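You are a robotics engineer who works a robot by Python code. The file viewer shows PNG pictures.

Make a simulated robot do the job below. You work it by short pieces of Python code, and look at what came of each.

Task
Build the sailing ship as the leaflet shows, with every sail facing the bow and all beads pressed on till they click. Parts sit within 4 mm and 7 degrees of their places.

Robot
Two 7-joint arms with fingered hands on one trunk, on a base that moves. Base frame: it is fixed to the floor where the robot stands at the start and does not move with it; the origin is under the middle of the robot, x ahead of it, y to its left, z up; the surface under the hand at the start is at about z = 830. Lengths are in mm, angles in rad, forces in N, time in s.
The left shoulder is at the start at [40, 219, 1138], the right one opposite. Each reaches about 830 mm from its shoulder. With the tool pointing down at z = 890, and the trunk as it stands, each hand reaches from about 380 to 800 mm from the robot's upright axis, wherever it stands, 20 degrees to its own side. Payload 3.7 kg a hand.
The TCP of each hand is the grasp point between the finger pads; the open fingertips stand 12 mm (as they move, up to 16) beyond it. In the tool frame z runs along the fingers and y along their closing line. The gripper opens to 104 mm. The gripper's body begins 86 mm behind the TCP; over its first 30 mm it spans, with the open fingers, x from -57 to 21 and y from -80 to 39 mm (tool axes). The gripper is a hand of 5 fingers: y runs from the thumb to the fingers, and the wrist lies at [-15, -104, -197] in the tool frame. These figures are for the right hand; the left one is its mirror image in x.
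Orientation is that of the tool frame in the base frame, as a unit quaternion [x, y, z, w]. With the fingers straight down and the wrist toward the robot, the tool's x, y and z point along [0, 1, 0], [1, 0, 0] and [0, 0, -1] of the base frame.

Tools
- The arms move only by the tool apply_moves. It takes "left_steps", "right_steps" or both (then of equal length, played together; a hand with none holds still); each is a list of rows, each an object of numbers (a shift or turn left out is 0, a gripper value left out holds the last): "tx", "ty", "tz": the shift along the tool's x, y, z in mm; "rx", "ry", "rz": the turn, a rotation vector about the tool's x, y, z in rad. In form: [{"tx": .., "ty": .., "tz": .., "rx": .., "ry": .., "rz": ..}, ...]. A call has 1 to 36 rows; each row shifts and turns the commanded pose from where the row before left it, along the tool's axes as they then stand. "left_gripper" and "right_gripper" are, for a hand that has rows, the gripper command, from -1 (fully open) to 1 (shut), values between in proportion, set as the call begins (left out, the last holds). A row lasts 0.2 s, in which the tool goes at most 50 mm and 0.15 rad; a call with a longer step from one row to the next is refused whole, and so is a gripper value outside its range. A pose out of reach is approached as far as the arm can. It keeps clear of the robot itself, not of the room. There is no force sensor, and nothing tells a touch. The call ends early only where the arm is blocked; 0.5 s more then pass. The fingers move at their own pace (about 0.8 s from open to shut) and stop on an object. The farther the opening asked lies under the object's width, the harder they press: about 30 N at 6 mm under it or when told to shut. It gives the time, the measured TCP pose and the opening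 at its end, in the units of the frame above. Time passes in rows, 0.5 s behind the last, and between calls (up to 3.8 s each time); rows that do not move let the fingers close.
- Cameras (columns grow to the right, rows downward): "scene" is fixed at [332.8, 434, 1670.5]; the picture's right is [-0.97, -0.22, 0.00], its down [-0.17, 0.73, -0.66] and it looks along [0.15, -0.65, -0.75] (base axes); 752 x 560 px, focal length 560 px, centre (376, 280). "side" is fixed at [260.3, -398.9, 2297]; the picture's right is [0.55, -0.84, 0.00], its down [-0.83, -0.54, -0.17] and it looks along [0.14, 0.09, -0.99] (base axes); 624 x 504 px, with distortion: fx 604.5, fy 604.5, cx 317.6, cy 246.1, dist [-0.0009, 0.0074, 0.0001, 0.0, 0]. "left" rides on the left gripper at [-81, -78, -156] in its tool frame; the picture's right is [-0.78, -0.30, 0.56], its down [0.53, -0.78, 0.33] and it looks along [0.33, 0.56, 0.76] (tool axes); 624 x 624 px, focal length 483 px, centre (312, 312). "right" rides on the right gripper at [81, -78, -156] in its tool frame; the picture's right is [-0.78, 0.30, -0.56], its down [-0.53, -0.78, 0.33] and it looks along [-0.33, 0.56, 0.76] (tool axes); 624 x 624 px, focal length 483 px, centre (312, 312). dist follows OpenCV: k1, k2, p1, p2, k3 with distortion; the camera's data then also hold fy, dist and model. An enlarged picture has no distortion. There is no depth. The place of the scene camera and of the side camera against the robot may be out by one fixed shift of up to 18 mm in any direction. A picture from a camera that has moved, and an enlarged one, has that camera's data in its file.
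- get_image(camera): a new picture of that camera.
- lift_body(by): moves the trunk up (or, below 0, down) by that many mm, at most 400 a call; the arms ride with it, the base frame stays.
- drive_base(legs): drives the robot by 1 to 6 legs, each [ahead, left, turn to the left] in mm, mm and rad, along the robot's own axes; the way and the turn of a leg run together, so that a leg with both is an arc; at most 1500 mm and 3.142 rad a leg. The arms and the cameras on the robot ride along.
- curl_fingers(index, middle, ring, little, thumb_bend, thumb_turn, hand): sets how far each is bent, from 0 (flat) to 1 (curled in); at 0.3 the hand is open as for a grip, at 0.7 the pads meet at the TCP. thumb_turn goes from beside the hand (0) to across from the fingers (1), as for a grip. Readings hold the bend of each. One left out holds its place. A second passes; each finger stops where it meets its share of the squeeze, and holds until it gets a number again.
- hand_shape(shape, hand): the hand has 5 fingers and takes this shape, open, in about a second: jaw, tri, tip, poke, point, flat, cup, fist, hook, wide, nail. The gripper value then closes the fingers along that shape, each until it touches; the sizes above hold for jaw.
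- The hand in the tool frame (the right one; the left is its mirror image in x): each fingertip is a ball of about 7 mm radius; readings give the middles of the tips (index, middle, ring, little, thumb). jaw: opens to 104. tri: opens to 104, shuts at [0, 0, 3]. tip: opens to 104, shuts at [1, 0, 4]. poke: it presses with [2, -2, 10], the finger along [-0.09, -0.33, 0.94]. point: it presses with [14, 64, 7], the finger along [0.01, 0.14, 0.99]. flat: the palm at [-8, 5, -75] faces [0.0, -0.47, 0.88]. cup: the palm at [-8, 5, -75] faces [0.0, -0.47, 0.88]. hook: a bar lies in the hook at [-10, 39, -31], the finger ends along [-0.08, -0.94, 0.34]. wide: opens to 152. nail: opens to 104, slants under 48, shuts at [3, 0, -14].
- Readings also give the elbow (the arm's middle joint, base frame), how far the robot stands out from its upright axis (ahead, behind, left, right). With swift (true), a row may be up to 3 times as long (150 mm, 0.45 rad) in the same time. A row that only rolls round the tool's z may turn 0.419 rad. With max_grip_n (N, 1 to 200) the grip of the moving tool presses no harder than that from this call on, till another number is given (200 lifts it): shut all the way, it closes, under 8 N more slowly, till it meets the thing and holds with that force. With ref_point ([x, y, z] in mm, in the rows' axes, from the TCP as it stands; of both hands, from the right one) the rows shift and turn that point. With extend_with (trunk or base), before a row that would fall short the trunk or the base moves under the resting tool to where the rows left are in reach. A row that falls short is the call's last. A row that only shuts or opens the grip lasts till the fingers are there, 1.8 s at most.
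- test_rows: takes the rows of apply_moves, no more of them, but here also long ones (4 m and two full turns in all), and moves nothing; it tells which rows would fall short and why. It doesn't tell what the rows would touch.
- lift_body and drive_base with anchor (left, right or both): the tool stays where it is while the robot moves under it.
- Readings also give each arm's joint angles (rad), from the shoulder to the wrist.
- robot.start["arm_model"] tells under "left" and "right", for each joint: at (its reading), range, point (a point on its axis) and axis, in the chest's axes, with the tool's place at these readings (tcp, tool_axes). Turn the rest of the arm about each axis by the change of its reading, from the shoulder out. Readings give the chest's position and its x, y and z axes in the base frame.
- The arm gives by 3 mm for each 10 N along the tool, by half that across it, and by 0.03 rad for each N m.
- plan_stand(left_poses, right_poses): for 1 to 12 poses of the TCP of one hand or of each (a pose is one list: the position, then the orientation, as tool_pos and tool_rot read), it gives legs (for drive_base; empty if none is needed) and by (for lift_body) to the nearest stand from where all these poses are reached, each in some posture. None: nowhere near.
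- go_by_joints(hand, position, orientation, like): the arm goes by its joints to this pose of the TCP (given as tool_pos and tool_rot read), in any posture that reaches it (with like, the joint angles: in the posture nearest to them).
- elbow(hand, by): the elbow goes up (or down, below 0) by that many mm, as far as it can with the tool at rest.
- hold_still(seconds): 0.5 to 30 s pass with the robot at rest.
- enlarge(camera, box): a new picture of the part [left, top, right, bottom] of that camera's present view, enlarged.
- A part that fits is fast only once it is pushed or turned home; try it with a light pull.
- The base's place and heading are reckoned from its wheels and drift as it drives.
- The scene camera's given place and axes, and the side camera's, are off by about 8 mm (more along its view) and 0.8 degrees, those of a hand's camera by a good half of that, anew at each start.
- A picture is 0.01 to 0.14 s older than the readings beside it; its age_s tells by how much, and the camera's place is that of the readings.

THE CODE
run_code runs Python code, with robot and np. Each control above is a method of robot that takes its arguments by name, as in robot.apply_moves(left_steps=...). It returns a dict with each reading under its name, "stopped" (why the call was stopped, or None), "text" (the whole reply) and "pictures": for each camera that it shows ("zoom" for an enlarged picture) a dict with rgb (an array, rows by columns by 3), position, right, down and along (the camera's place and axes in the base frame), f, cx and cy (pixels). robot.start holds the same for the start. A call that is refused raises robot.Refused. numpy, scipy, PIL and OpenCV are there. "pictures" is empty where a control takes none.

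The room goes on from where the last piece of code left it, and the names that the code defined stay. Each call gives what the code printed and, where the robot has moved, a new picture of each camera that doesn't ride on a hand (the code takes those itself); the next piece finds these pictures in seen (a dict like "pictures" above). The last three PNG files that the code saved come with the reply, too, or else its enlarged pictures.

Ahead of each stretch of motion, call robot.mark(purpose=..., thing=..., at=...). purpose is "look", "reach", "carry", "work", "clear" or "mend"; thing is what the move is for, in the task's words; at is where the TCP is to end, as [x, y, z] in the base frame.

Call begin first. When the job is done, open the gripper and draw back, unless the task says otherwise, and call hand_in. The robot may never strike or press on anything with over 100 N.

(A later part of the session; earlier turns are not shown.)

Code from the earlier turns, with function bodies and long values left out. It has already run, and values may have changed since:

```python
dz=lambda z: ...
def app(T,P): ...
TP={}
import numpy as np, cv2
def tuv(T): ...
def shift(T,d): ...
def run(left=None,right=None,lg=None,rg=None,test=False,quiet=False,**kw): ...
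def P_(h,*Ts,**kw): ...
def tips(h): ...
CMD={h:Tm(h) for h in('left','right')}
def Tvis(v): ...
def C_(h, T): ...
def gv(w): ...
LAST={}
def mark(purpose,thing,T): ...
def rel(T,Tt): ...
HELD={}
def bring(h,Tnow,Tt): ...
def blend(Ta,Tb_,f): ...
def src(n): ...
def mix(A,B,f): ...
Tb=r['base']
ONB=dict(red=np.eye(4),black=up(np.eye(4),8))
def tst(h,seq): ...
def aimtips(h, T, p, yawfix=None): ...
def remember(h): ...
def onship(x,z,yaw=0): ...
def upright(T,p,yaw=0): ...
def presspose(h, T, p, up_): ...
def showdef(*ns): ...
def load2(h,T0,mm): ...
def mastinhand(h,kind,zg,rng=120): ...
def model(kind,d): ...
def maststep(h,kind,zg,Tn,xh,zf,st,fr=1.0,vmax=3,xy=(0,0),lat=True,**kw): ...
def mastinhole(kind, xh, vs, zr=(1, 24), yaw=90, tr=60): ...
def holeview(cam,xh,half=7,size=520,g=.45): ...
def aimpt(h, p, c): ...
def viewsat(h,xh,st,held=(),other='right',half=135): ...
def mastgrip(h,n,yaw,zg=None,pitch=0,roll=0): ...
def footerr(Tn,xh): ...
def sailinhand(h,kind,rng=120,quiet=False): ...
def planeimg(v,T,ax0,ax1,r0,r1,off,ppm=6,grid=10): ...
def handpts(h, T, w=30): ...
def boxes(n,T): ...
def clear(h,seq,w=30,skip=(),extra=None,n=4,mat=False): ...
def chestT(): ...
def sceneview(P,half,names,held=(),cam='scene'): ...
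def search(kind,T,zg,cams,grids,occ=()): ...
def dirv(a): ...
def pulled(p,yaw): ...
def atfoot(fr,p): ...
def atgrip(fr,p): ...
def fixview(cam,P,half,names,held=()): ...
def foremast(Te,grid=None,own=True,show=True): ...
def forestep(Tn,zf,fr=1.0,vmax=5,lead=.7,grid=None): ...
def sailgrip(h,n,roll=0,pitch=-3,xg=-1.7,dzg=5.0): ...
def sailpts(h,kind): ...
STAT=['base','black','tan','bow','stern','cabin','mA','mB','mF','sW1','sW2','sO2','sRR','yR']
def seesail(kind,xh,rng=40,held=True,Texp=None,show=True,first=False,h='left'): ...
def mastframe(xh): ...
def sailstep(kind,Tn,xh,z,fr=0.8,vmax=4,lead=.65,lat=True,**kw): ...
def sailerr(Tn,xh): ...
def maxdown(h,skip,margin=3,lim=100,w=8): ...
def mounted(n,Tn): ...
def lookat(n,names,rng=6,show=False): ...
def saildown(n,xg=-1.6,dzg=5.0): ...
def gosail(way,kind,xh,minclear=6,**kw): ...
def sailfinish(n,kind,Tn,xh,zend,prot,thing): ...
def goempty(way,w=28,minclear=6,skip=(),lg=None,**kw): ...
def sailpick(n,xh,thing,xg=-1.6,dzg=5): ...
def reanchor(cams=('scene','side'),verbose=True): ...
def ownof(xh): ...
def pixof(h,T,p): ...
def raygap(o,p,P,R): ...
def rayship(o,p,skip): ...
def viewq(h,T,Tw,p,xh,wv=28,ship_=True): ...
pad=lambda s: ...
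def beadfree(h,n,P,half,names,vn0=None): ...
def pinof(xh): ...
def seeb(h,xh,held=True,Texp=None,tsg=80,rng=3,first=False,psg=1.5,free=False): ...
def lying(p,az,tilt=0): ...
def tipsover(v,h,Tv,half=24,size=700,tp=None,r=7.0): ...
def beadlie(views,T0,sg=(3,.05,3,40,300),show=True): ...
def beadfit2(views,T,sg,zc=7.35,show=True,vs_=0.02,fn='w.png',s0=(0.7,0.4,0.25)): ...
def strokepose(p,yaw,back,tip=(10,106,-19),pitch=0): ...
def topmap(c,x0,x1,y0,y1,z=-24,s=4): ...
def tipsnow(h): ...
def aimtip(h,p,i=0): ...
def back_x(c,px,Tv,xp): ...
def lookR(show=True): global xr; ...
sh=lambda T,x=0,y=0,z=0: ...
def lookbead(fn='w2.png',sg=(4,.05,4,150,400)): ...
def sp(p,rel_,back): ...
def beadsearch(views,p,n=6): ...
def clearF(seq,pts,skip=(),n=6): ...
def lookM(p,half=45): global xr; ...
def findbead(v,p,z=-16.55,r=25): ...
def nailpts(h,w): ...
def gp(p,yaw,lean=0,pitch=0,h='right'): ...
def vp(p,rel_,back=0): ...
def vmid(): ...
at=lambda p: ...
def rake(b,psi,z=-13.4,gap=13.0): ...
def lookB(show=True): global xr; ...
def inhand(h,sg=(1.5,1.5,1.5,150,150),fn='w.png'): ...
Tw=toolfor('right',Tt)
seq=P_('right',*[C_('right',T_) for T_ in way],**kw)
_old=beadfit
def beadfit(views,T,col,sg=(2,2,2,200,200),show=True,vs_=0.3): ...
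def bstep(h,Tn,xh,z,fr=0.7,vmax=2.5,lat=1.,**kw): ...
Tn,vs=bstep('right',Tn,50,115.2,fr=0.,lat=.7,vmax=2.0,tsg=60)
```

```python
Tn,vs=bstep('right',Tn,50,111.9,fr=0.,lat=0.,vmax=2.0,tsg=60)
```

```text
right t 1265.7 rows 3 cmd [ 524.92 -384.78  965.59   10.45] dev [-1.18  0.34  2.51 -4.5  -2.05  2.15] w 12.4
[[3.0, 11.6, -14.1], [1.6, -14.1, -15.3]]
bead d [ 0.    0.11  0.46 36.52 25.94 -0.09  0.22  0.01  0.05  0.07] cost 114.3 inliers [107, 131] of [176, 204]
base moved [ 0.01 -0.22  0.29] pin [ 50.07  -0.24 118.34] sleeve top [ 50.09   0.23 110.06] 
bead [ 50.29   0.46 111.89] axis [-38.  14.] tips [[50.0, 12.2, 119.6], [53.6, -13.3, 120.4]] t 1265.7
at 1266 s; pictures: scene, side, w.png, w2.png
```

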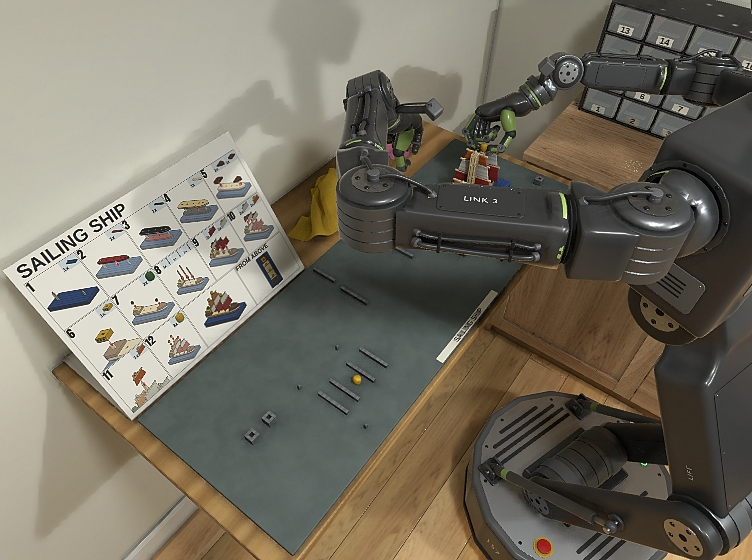

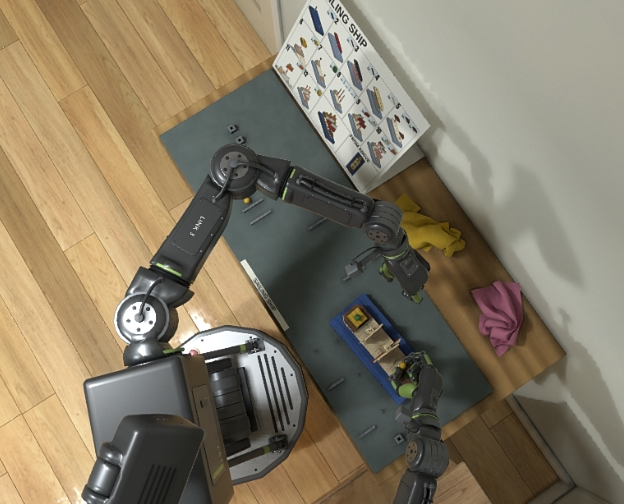

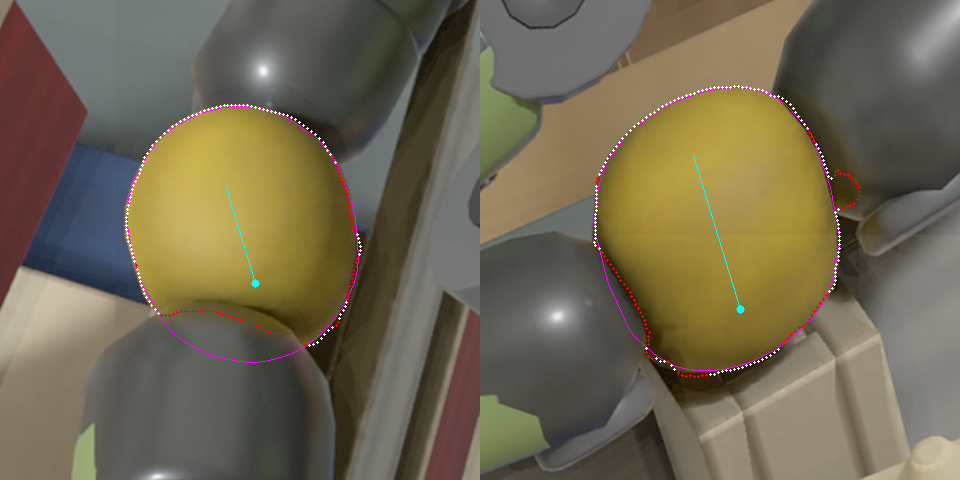

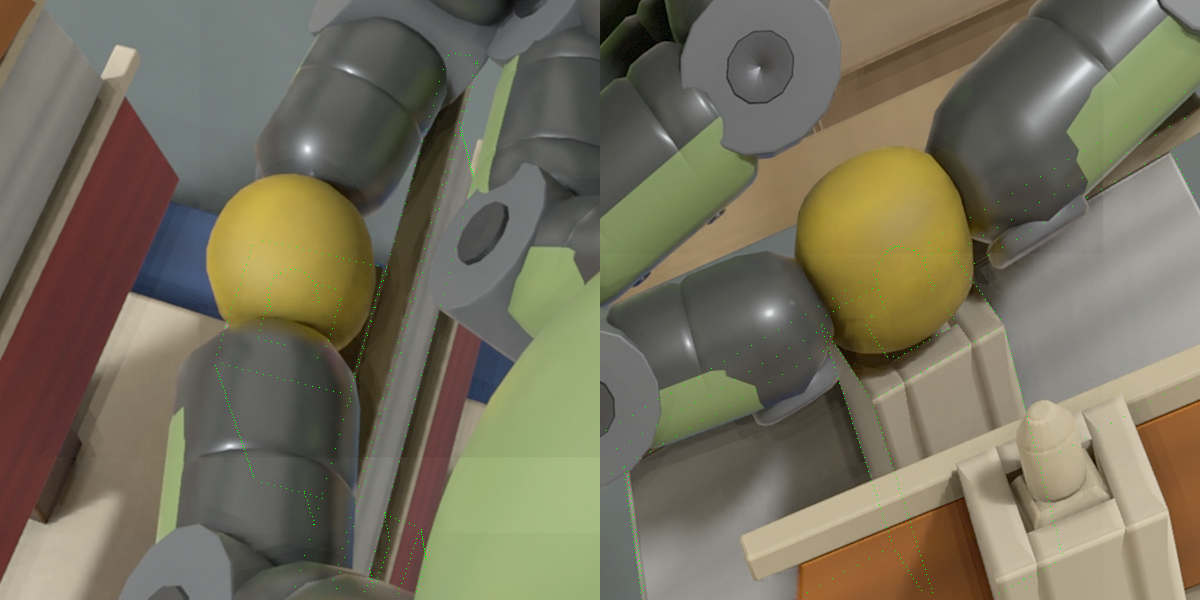

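```python
showdef('presspose','seeb','aimtips','load2','bstep','run','path','gv','mark','onship','aimc','inhand')
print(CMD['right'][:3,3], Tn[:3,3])
```

```text
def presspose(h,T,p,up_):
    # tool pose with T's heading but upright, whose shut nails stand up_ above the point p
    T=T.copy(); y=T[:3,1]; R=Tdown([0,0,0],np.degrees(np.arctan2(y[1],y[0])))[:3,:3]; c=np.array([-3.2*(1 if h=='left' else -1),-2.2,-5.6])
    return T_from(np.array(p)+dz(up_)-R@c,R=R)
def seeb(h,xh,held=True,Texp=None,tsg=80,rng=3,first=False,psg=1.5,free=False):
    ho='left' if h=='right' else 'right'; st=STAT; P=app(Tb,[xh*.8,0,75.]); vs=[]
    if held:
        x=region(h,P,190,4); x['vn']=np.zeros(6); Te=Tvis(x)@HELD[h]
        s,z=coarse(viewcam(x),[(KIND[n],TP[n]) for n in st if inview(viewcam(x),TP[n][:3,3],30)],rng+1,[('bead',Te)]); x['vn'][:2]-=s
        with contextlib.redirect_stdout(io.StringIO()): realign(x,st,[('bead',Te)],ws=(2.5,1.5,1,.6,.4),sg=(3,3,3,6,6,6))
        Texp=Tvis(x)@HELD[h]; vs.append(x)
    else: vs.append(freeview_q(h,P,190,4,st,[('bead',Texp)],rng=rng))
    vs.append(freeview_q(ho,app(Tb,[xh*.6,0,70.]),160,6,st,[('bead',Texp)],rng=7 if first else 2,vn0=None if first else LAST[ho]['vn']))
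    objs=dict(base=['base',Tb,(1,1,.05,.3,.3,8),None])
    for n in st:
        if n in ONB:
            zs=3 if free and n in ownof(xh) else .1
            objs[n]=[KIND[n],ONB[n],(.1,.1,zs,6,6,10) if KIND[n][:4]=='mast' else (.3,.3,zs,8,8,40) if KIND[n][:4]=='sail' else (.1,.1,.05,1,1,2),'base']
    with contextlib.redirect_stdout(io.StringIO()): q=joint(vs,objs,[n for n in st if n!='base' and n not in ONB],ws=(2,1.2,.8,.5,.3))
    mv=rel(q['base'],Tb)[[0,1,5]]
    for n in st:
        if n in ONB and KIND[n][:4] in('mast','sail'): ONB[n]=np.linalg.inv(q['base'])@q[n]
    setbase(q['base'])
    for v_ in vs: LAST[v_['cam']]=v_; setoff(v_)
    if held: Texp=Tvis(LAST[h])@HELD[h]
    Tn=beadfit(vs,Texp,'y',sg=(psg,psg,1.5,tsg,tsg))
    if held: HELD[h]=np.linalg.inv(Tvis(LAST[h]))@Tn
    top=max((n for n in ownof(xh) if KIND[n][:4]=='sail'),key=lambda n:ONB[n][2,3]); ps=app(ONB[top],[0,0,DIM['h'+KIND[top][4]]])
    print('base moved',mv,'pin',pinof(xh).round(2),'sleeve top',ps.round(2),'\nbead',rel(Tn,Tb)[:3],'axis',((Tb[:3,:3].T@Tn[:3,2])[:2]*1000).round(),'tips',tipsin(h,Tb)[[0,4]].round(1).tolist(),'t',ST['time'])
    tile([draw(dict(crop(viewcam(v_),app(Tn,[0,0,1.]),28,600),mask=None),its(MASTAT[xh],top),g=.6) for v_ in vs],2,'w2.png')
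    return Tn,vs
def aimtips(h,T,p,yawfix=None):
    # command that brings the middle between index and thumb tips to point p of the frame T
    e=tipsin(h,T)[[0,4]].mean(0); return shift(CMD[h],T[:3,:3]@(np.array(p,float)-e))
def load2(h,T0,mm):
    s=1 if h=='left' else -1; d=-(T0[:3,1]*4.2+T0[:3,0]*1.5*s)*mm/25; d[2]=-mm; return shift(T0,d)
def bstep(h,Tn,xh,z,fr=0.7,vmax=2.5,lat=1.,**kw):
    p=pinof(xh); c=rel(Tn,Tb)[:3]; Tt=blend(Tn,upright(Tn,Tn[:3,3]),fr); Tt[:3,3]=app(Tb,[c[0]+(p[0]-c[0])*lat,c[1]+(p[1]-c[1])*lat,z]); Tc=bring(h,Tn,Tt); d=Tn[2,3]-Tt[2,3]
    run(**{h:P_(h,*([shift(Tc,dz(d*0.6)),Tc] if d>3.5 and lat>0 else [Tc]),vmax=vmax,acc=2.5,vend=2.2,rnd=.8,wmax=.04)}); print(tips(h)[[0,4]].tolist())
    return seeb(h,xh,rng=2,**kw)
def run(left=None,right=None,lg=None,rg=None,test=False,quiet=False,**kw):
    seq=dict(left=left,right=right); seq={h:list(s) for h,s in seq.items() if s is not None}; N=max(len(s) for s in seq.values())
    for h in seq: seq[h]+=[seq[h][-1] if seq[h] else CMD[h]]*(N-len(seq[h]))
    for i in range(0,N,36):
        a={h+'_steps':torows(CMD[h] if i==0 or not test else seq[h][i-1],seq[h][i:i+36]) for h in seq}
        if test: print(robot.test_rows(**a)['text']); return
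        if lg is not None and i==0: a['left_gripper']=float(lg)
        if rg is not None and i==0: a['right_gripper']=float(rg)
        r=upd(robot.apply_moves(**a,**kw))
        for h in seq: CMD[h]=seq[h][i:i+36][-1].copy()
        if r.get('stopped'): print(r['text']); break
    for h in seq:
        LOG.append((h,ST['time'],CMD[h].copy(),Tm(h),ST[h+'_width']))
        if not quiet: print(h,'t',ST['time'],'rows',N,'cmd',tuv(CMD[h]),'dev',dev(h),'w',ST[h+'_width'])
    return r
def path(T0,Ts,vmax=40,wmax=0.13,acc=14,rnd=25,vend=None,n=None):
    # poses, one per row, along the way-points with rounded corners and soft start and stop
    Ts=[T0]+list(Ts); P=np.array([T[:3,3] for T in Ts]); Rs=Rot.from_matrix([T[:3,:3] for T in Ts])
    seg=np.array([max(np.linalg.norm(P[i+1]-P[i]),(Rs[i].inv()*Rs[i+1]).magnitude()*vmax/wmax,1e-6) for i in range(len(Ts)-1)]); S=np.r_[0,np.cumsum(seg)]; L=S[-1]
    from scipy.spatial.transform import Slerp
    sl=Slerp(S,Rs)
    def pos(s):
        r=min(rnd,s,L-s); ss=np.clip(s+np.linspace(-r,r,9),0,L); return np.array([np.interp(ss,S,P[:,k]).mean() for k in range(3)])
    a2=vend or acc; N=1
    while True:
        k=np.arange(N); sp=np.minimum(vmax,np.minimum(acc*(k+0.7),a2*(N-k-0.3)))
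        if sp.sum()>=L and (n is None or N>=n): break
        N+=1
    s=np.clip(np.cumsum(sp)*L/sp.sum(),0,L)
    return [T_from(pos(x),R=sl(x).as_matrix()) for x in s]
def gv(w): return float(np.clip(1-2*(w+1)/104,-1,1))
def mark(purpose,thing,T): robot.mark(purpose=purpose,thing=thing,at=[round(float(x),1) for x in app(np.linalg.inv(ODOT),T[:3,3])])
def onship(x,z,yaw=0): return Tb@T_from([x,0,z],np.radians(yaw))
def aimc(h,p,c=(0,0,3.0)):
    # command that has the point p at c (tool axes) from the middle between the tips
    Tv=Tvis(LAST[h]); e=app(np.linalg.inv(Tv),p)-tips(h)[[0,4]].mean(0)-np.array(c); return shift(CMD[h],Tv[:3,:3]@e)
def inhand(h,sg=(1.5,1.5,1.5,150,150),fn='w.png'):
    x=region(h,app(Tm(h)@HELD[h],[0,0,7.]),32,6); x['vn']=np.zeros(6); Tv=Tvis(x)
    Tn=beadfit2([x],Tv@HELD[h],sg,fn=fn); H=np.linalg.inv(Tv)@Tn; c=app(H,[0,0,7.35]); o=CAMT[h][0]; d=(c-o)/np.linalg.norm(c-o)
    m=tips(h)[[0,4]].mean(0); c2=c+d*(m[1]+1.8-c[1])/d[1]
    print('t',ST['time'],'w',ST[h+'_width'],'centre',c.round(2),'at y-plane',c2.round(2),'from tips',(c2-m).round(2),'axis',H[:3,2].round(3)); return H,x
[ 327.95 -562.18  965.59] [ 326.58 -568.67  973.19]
at 1266 s; pictures: none, as the robot has not moved
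```

```python
import re
n=0
hits=[]
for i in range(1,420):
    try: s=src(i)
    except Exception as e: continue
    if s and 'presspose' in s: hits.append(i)
print(hits)
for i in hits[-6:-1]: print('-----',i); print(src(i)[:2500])
```

```text
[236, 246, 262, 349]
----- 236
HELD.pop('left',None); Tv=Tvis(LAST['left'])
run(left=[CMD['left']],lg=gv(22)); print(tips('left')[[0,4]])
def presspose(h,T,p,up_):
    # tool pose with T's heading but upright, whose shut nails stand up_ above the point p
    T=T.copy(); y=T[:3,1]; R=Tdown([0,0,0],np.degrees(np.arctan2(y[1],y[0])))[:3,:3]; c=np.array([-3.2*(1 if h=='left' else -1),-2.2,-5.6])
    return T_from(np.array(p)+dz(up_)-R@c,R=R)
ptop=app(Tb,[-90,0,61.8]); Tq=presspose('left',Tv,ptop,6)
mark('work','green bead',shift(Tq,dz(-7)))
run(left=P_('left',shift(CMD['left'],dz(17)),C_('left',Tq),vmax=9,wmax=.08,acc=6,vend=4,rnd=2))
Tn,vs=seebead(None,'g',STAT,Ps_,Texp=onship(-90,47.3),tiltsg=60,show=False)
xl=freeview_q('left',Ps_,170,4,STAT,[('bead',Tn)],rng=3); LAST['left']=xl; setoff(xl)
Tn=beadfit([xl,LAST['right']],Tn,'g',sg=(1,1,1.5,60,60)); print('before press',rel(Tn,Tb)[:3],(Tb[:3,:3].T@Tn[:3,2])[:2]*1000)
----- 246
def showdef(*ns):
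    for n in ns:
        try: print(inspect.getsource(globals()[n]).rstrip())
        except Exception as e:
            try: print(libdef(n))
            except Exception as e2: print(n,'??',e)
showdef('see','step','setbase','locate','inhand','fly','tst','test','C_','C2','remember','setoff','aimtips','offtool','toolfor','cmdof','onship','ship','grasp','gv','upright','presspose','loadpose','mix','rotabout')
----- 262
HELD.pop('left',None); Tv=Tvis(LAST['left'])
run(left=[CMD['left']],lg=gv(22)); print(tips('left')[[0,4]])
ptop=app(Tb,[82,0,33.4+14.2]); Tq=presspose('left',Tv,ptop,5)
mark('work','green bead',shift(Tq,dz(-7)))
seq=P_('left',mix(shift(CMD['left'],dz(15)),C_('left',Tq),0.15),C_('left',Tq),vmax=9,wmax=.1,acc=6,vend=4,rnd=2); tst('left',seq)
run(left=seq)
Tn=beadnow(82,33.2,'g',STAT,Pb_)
at 1266 s; pictures: none, as the robot has not moved
```

```python
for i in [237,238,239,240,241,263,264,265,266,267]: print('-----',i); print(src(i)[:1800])
showdef('C_','P_','tst','clear','clearF','nailpts','mix','tipsin','Tdown','gpose','viewq')
```

```text
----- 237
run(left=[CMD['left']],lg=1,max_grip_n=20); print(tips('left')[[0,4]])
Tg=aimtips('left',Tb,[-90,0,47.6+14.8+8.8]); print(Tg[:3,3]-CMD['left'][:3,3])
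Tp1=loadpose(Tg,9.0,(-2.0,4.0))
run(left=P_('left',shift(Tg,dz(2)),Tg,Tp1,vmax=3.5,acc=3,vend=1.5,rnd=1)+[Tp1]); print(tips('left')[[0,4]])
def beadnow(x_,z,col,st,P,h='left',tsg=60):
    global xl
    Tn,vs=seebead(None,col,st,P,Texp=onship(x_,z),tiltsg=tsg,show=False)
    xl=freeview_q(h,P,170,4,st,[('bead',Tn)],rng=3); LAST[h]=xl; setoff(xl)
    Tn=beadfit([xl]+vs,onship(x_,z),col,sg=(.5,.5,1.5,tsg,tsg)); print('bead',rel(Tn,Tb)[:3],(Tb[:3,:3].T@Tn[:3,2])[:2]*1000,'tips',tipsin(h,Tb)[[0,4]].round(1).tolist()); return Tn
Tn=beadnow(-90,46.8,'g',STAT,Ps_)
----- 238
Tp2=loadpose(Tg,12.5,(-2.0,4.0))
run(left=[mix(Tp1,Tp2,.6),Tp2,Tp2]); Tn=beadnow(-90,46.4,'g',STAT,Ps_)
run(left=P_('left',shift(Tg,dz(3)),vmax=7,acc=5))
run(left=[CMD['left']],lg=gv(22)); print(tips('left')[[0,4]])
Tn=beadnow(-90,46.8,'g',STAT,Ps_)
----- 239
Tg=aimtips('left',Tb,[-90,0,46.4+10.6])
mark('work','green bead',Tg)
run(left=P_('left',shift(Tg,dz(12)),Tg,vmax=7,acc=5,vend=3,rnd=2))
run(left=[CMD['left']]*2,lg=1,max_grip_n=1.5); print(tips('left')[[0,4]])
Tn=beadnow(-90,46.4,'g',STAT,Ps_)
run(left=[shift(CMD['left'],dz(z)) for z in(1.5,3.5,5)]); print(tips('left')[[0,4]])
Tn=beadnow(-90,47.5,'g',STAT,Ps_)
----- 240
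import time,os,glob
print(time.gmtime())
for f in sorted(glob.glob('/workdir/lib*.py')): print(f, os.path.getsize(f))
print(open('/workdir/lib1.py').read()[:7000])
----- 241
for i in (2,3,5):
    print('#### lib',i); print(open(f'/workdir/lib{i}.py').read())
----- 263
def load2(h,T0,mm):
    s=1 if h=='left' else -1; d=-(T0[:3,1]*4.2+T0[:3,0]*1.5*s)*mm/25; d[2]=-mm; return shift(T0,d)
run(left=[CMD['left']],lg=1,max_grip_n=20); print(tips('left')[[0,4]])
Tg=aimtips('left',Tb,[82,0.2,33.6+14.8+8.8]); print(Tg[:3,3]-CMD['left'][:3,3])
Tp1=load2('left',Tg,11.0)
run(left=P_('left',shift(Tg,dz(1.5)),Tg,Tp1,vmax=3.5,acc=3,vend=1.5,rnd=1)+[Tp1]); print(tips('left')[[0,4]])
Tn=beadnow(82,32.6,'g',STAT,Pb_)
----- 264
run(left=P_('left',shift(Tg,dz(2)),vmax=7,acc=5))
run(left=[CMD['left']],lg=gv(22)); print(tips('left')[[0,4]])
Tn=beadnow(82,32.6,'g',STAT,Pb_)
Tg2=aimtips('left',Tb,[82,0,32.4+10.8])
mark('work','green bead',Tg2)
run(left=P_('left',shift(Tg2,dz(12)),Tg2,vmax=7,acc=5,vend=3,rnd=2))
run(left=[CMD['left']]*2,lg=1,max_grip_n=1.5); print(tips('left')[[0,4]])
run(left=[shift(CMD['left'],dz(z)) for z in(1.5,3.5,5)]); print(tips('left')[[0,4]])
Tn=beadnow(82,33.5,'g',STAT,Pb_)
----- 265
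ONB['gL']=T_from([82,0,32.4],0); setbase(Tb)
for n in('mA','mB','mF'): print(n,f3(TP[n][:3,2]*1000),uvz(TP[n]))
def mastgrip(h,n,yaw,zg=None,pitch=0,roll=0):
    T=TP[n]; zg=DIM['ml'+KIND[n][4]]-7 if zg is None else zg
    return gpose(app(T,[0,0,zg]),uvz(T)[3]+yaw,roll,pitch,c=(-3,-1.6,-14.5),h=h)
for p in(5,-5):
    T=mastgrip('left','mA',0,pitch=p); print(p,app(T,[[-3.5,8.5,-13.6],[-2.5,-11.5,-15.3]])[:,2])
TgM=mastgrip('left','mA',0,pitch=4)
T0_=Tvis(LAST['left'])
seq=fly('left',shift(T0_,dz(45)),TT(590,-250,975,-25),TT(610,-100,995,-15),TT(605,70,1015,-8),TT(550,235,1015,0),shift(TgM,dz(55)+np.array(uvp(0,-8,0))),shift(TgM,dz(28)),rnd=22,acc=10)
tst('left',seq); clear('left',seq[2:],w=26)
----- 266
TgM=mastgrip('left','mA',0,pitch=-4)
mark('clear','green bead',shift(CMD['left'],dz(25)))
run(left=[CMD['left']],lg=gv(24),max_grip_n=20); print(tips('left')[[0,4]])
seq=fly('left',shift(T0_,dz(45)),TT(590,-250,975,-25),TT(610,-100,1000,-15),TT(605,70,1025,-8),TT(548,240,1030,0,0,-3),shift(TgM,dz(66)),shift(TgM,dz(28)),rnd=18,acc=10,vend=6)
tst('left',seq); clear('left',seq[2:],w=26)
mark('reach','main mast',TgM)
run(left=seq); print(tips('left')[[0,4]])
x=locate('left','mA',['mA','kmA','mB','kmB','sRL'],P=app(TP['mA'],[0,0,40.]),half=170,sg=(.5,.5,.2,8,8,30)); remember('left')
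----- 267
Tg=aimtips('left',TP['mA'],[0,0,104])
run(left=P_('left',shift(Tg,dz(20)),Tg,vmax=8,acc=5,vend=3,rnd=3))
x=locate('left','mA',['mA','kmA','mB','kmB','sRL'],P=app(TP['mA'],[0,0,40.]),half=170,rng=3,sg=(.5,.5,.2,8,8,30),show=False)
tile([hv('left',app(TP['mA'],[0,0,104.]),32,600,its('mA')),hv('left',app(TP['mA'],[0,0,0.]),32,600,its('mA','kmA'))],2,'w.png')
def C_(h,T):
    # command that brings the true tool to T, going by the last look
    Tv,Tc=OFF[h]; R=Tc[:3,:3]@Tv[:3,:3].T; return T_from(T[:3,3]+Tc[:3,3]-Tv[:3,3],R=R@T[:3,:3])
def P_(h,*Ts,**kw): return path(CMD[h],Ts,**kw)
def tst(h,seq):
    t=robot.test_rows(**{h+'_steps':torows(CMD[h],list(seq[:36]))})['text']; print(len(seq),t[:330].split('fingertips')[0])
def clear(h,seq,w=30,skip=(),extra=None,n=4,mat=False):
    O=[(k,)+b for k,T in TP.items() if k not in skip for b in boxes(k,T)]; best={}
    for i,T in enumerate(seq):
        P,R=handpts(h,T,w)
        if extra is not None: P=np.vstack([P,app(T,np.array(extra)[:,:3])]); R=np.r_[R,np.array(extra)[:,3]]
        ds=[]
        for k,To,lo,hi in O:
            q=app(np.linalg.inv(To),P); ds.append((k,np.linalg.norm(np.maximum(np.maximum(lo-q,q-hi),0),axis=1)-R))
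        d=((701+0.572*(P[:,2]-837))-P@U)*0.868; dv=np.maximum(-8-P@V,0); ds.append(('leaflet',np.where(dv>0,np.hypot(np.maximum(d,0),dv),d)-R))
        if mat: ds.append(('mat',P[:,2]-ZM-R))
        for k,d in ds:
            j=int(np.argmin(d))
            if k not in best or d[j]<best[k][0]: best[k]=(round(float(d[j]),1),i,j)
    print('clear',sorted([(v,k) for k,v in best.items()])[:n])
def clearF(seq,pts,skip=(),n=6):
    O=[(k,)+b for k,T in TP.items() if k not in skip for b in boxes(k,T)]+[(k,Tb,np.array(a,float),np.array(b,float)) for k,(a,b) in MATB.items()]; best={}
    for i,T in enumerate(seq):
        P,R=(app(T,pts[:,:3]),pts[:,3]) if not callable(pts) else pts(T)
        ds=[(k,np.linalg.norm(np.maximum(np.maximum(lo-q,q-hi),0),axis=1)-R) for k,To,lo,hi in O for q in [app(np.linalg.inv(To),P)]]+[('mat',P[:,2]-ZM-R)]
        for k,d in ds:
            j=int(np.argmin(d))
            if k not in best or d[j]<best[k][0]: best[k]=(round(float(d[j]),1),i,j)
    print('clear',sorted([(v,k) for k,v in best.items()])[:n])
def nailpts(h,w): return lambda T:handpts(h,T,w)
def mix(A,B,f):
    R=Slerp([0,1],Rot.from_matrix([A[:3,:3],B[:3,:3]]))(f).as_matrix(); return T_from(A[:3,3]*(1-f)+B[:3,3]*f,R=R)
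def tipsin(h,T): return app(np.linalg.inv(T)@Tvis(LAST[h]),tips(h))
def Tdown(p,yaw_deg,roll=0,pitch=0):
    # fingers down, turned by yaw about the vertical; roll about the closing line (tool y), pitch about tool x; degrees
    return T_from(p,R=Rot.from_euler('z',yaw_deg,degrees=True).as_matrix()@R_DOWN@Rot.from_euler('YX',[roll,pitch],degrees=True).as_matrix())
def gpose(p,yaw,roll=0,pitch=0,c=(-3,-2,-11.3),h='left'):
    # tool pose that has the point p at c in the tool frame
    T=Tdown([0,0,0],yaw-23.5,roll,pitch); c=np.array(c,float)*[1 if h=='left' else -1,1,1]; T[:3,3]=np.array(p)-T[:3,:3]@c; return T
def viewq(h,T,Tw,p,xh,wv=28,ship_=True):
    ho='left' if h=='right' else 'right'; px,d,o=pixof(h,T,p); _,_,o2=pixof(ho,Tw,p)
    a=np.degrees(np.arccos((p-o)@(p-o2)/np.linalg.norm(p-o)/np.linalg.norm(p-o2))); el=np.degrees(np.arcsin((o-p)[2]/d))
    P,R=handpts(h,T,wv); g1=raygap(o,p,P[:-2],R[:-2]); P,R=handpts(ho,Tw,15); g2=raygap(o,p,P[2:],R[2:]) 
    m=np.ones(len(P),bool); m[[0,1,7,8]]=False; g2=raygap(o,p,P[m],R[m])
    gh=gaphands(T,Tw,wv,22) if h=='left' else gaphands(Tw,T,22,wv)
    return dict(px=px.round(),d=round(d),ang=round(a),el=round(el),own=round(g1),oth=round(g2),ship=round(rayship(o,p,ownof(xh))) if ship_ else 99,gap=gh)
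at 1266 s; pictures: none, as the robot has not moved
```

```python
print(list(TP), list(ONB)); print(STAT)
print(rel(Tn,Tb))
Tv=Tvis(LAST['right']); print(tuv(Tv), tuv(CMD['right']))
ptop=app(Tb,[50,0,111.9+14.7]); Tq=presspose('right',Tv,ptop,5); print(tuv(Tq))
seq=P_('right',mix(shift(CMD['right'],dz(16)),C_('right',Tq),0.15),mix(shift(CMD['right'],dz(19)),shift(C_('right',Tq),dz(2)),0.6),C_('right',Tq),vmax=9,wmax=.1,acc=6,vend=4,rnd=2); tst('right',seq)
showdef('handpts','boxes','setbase')
for T in seq: print(tuv(T), app(np.linalg.inv(Tb)@T,[[3,11,-12],[3,-13,-14]]).round(1).tolist())
print(tips('right'))
```

```text
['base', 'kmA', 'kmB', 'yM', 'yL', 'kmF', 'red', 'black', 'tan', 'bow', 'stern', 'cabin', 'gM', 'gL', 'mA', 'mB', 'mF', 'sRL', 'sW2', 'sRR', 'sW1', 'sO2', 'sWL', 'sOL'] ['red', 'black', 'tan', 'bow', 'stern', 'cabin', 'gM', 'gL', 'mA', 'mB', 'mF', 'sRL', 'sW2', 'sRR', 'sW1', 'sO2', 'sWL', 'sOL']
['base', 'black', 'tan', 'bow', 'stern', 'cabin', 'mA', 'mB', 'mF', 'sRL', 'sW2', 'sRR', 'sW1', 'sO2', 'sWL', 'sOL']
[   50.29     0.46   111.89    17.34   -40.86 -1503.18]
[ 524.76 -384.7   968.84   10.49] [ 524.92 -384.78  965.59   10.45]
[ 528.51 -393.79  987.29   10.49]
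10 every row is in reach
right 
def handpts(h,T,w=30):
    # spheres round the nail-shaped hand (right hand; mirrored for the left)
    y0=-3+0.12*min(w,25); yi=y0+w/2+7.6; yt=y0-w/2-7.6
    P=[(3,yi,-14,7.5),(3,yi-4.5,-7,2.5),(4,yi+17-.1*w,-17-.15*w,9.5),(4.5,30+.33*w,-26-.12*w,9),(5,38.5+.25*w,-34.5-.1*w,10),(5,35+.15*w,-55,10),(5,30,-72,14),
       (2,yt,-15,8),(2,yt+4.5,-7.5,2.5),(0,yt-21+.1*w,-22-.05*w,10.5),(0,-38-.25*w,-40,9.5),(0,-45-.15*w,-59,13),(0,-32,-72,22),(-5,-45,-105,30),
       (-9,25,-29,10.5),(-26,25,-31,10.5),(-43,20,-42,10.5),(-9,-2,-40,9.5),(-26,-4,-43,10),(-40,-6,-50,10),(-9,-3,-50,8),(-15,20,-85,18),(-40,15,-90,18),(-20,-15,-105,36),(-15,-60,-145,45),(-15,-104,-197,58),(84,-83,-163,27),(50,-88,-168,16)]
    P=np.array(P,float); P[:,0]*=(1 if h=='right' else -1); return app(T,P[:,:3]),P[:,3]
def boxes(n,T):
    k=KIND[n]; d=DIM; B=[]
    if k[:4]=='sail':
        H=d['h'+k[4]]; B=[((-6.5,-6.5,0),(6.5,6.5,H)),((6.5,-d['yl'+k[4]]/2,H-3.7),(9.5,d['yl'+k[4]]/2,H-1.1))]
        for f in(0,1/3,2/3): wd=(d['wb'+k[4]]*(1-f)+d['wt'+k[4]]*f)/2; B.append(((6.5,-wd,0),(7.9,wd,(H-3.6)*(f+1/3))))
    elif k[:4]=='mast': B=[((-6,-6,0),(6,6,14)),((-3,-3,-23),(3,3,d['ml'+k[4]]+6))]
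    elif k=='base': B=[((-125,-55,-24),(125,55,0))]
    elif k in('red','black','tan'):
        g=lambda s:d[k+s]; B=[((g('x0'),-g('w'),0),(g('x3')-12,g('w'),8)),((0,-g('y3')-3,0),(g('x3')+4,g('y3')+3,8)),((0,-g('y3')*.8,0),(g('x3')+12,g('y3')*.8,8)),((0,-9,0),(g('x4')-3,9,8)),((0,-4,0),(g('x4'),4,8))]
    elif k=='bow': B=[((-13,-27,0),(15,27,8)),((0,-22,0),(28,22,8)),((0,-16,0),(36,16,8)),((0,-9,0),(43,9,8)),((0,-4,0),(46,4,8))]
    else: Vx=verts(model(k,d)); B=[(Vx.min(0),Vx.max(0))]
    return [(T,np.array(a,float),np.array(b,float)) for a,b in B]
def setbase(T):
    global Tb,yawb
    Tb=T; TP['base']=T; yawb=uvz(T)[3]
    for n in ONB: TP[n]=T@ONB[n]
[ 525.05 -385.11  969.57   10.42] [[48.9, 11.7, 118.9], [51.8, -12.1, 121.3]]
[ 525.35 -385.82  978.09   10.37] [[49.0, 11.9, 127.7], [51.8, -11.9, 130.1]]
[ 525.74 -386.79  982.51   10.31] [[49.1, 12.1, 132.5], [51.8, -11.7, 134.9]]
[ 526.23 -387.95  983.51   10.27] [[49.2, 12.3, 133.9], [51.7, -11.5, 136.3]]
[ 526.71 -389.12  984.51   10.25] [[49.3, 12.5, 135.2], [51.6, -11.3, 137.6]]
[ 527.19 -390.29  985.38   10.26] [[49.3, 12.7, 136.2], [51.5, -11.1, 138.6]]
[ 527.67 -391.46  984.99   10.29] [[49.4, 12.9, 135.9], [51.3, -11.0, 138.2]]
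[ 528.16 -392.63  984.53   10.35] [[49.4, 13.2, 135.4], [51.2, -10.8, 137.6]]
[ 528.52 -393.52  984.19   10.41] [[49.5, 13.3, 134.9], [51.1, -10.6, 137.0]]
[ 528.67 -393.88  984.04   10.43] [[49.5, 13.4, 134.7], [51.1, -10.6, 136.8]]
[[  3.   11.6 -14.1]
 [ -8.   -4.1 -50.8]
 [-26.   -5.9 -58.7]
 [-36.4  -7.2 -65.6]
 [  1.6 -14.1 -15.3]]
at 1266 s; pictures: scene, side
```

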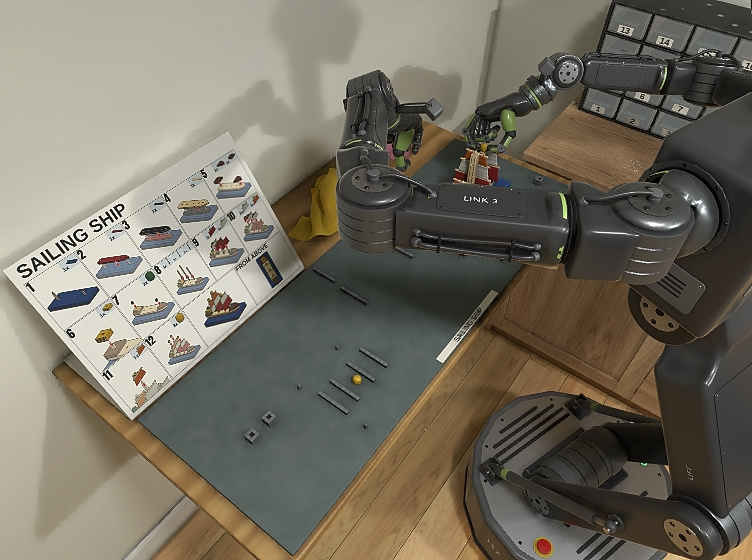

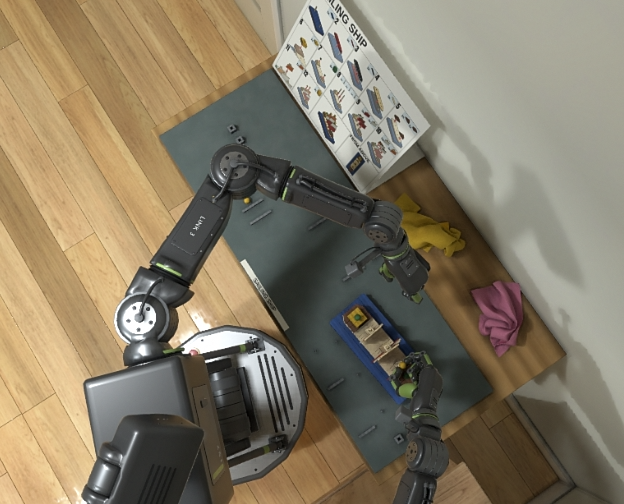

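```python
clearF(seq,nailpts('right',24))
HELD.pop('right',None)
mark('work','yellow bead',shift(Tq,dz(-7)))
run(right=[CMD['right']],rg=gv(22),max_grip_n=20); print(tips('right')[[0,4]])
run(right=seq)
Tn,vs=seeb('right',50,held=False,Texp=onship(50,111.6),tsg=50)
```

```text
clear [((4.9, 0, 0), 'sW1'), ((7.8, 0, 7), 'mF'), ((29.4, 9, 2), 'sOL'), ((33.5, 0, 15), 'sRL'), ((33.7, 0, 1), 'sWL'), ((41.4, 0, 1), 'mA')]
right t 1267.0 rows 1 cmd [ 524.92 -384.78  965.59   10.45] dev [-1.31  0.39  2.11 -4.5  -2.05  2.15] w 23.2
[[  1.3  19.1 -13.8]
 [  1.9 -20.7 -14.4]]
right t 1269.4 rows 10 cmd [ 528.67 -393.88  984.04   10.43] dev [-0.59 -1.32  3.46 -7.71  1.58 -0.13] w 22.5
bead d [ -0.12   0.24   0.43  21.93 -35.48  -0.03  -0.03   0.13  -0.04   0.09] cost 34.9 inliers [135, 163] of [175, 191]
base moved [-0.04 -0.02 -0.68] pin [ 49.97  -0.34 118.35] sleeve top [ 50.01  -0.06 110.03] 
bead [ 50.18   0.46 112.03] axis [-35. -22.] tips [[49.4, 21.0, 139.7], [51.7, -18.7, 140.3]] t 1269.4
at 1269 s; pictures: scene, side, w.png, w2.png
```

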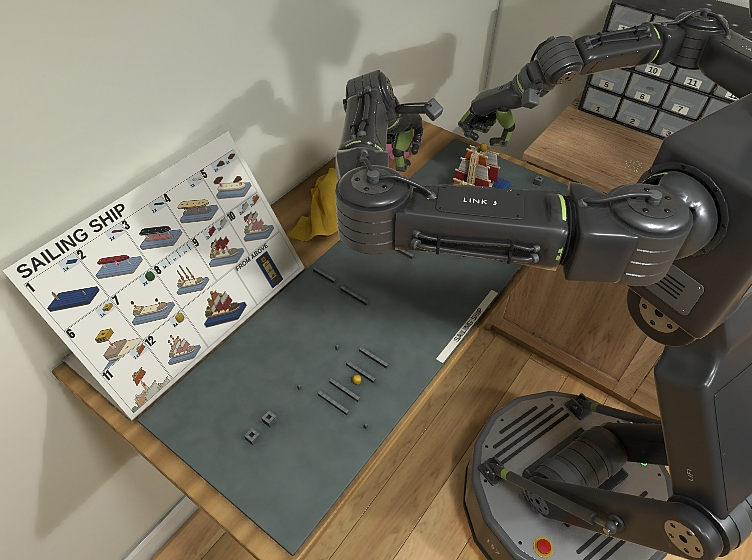

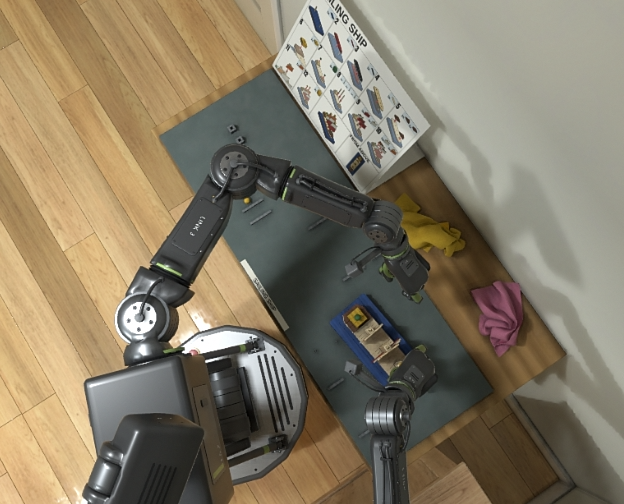

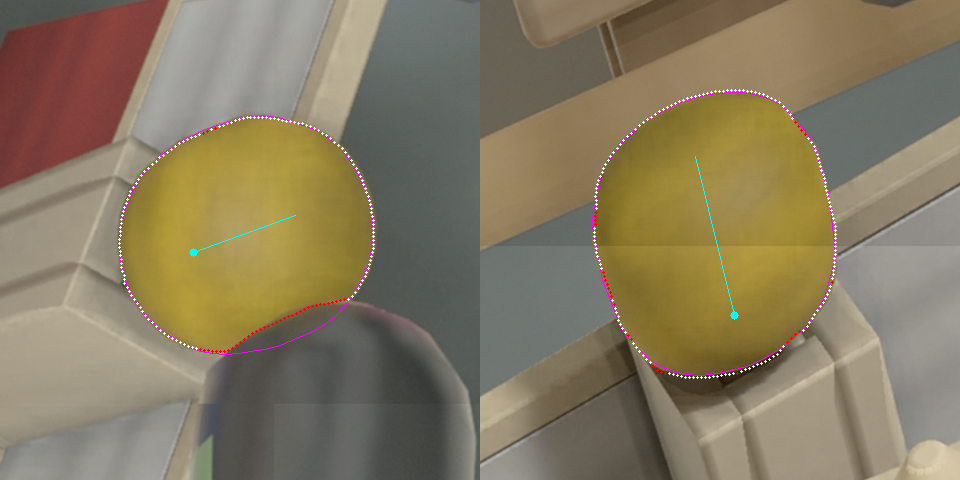

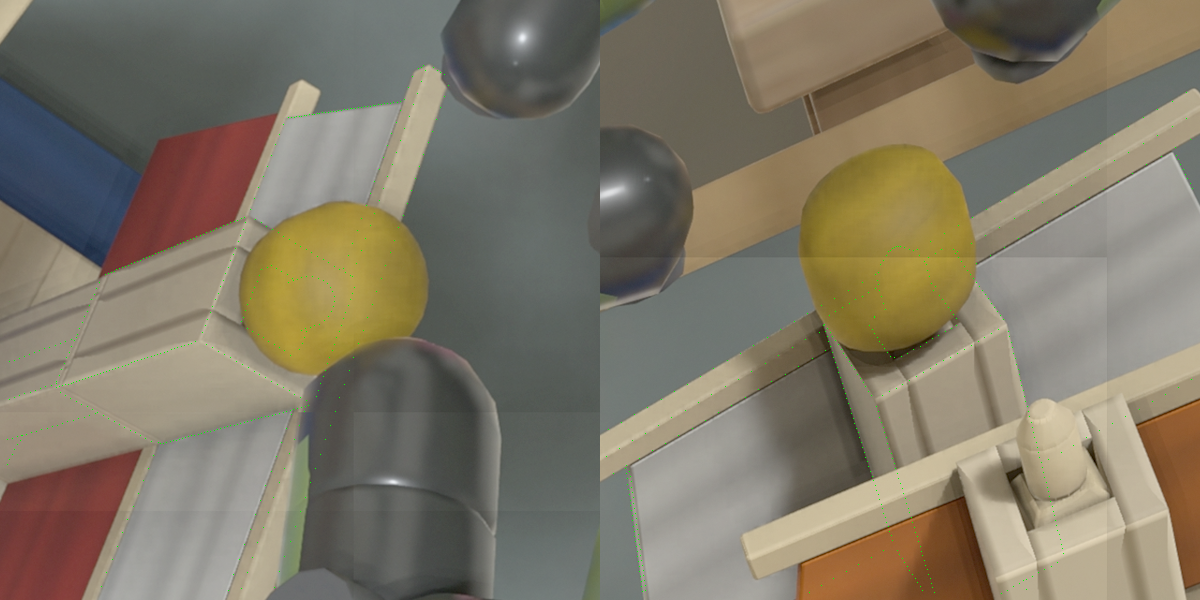

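```python
run(right=[CMD['right']],rg=1,max_grip_n=20); print(tips('right')[[0,4]])
Tg=aimtips('right',Tb,[50.0,0.1,112.0+14.8+8.8]); print(Tg[:3,3]-CMD['right'][:3,3])
Tp1=load2('right',Tg,11.0)
run(right=P_('right',shift(Tg,dz(1.5)),Tg,Tp1,vmax=3.5,acc=3,vend=1.5,rnd=1)+[Tp1]); print(tips('right')[[0,4]])
Tn,vs=seeb('right',50,held=False,Texp=onship(50,110.8),tsg=50)
```

```text
right t 1271.3 rows 1 cmd [ 528.67 -393.88  984.04   10.43] dev [-0.71 -1.05  3.36 -5.01  2.4  -0.13] w 0.0
[[  4.    4.6 -13.1]
 [  2.9  -7.4 -14.2]]
[-0.65 -1.13 -3.95]
right t 1272.9 rows 7 cmd [ 526.59 -394.86  969.09   10.43] dev [-0.12  0.37  9.71  1.01 -7.6   2.64] w 0.0
[[  4.2   2.1 -14.9]
 [  2.4  -7.1 -16.4]]
bead d [ 0.25 -1.34 -0.45 42.76 -9.12  0.02  0.01  0.01  0.04  0.  ] cost 87.4 inliers [91, 106] of [149, 221]
base moved [ 0.04 -0.15  0.63] pin [ 49.96  -0.82 118.33] sleeve top [ 50.14  -1.12 110.04] 
bead [ 50.28  -0.91 110.36] axis [ -9. -43.] tips [[48.4, 3.0, 133.5], [50.8, -6.1, 134.9]] t 1272.9
at 1273 s; pictures: scene, side, w.png, w2.png
```

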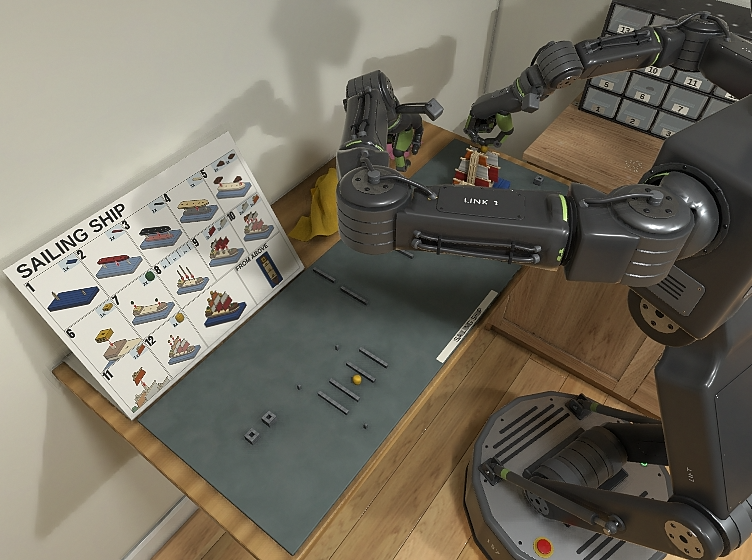

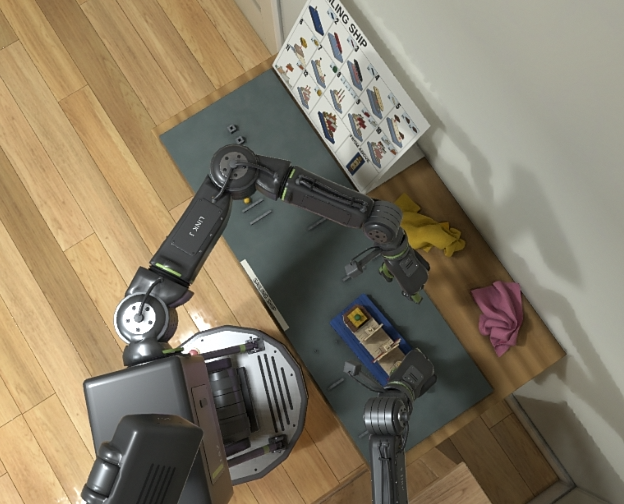

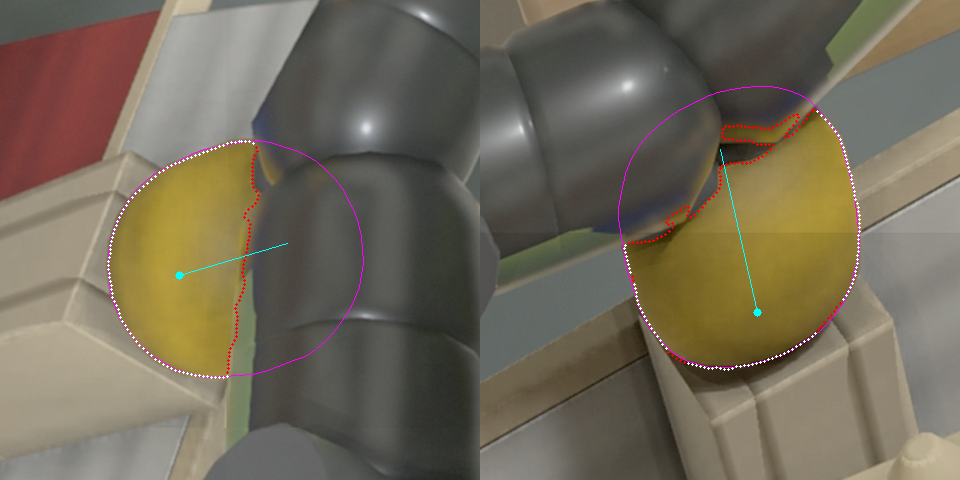

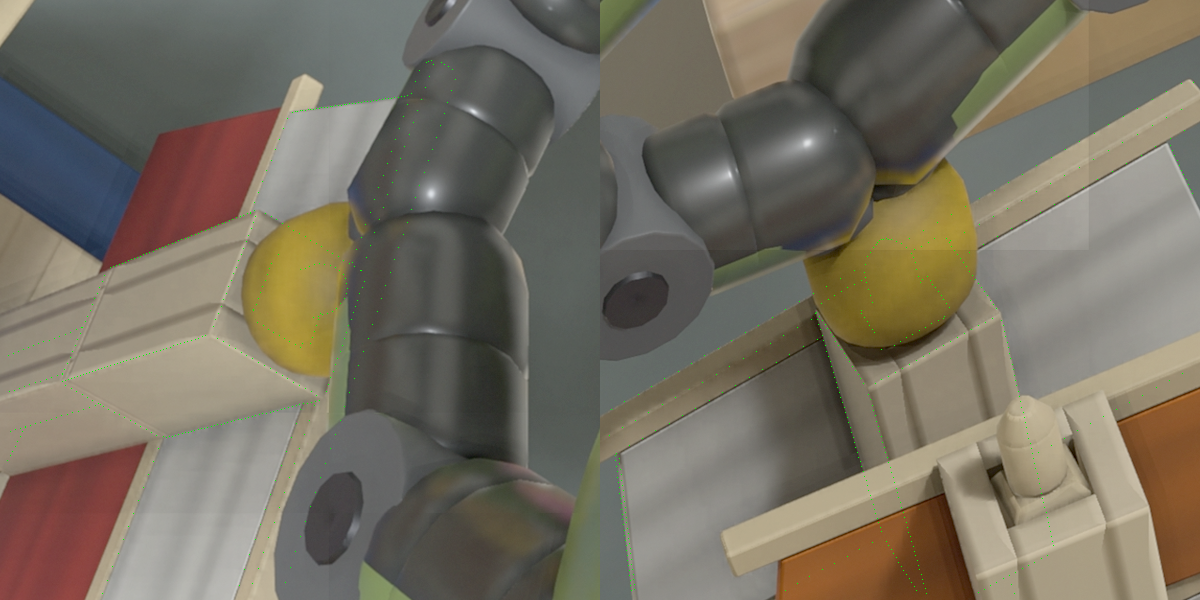

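```python
run(right=P_('right',shift(Tg,dz(2)),vmax=7,acc=5))
run(right=[CMD['right']],rg=gv(22)); print(tips('right')[[0,4]])
Tn,vs=seeb('right',50,held=False,Texp=onship(50,110.5),tsg=40)
```

```text
right t 1273.9 rows 3 cmd [ 528.52 -395.18  982.09   10.43] dev [-0.62 -0.11  2.41 -3.23  1.45  4.24] w 0.0
right t 1275.2 rows 1 cmd [ 528.52 -395.18  982.09   10.43] dev [-0.31 -0.08  2.31 -3.23  1.45  4.24] w 23.3
[[  2.6  18.7 -14.4]
 [  2.3 -18.4 -15.3]]
bead d [  0.24   0.02   0.36  32.65 -33.64  -0.04  -0.02   0.16  -0.04   0.09] cost 37.1 inliers [132, 156] of [175, 192]
base moved [0.21 0.22 0.01] pin [ 49.79  -0.85 118.33] sleeve top [ 50.11  -0.14 110.03] 
bead [ 50.28   0.03 110.87] axis [-34. -33.] tips [[49.1, 20.4, 138.5], [52.0, -16.5, 139.5]] t 1275.2
at 1275 s; pictures: scene, side, w.png, w2.png
```

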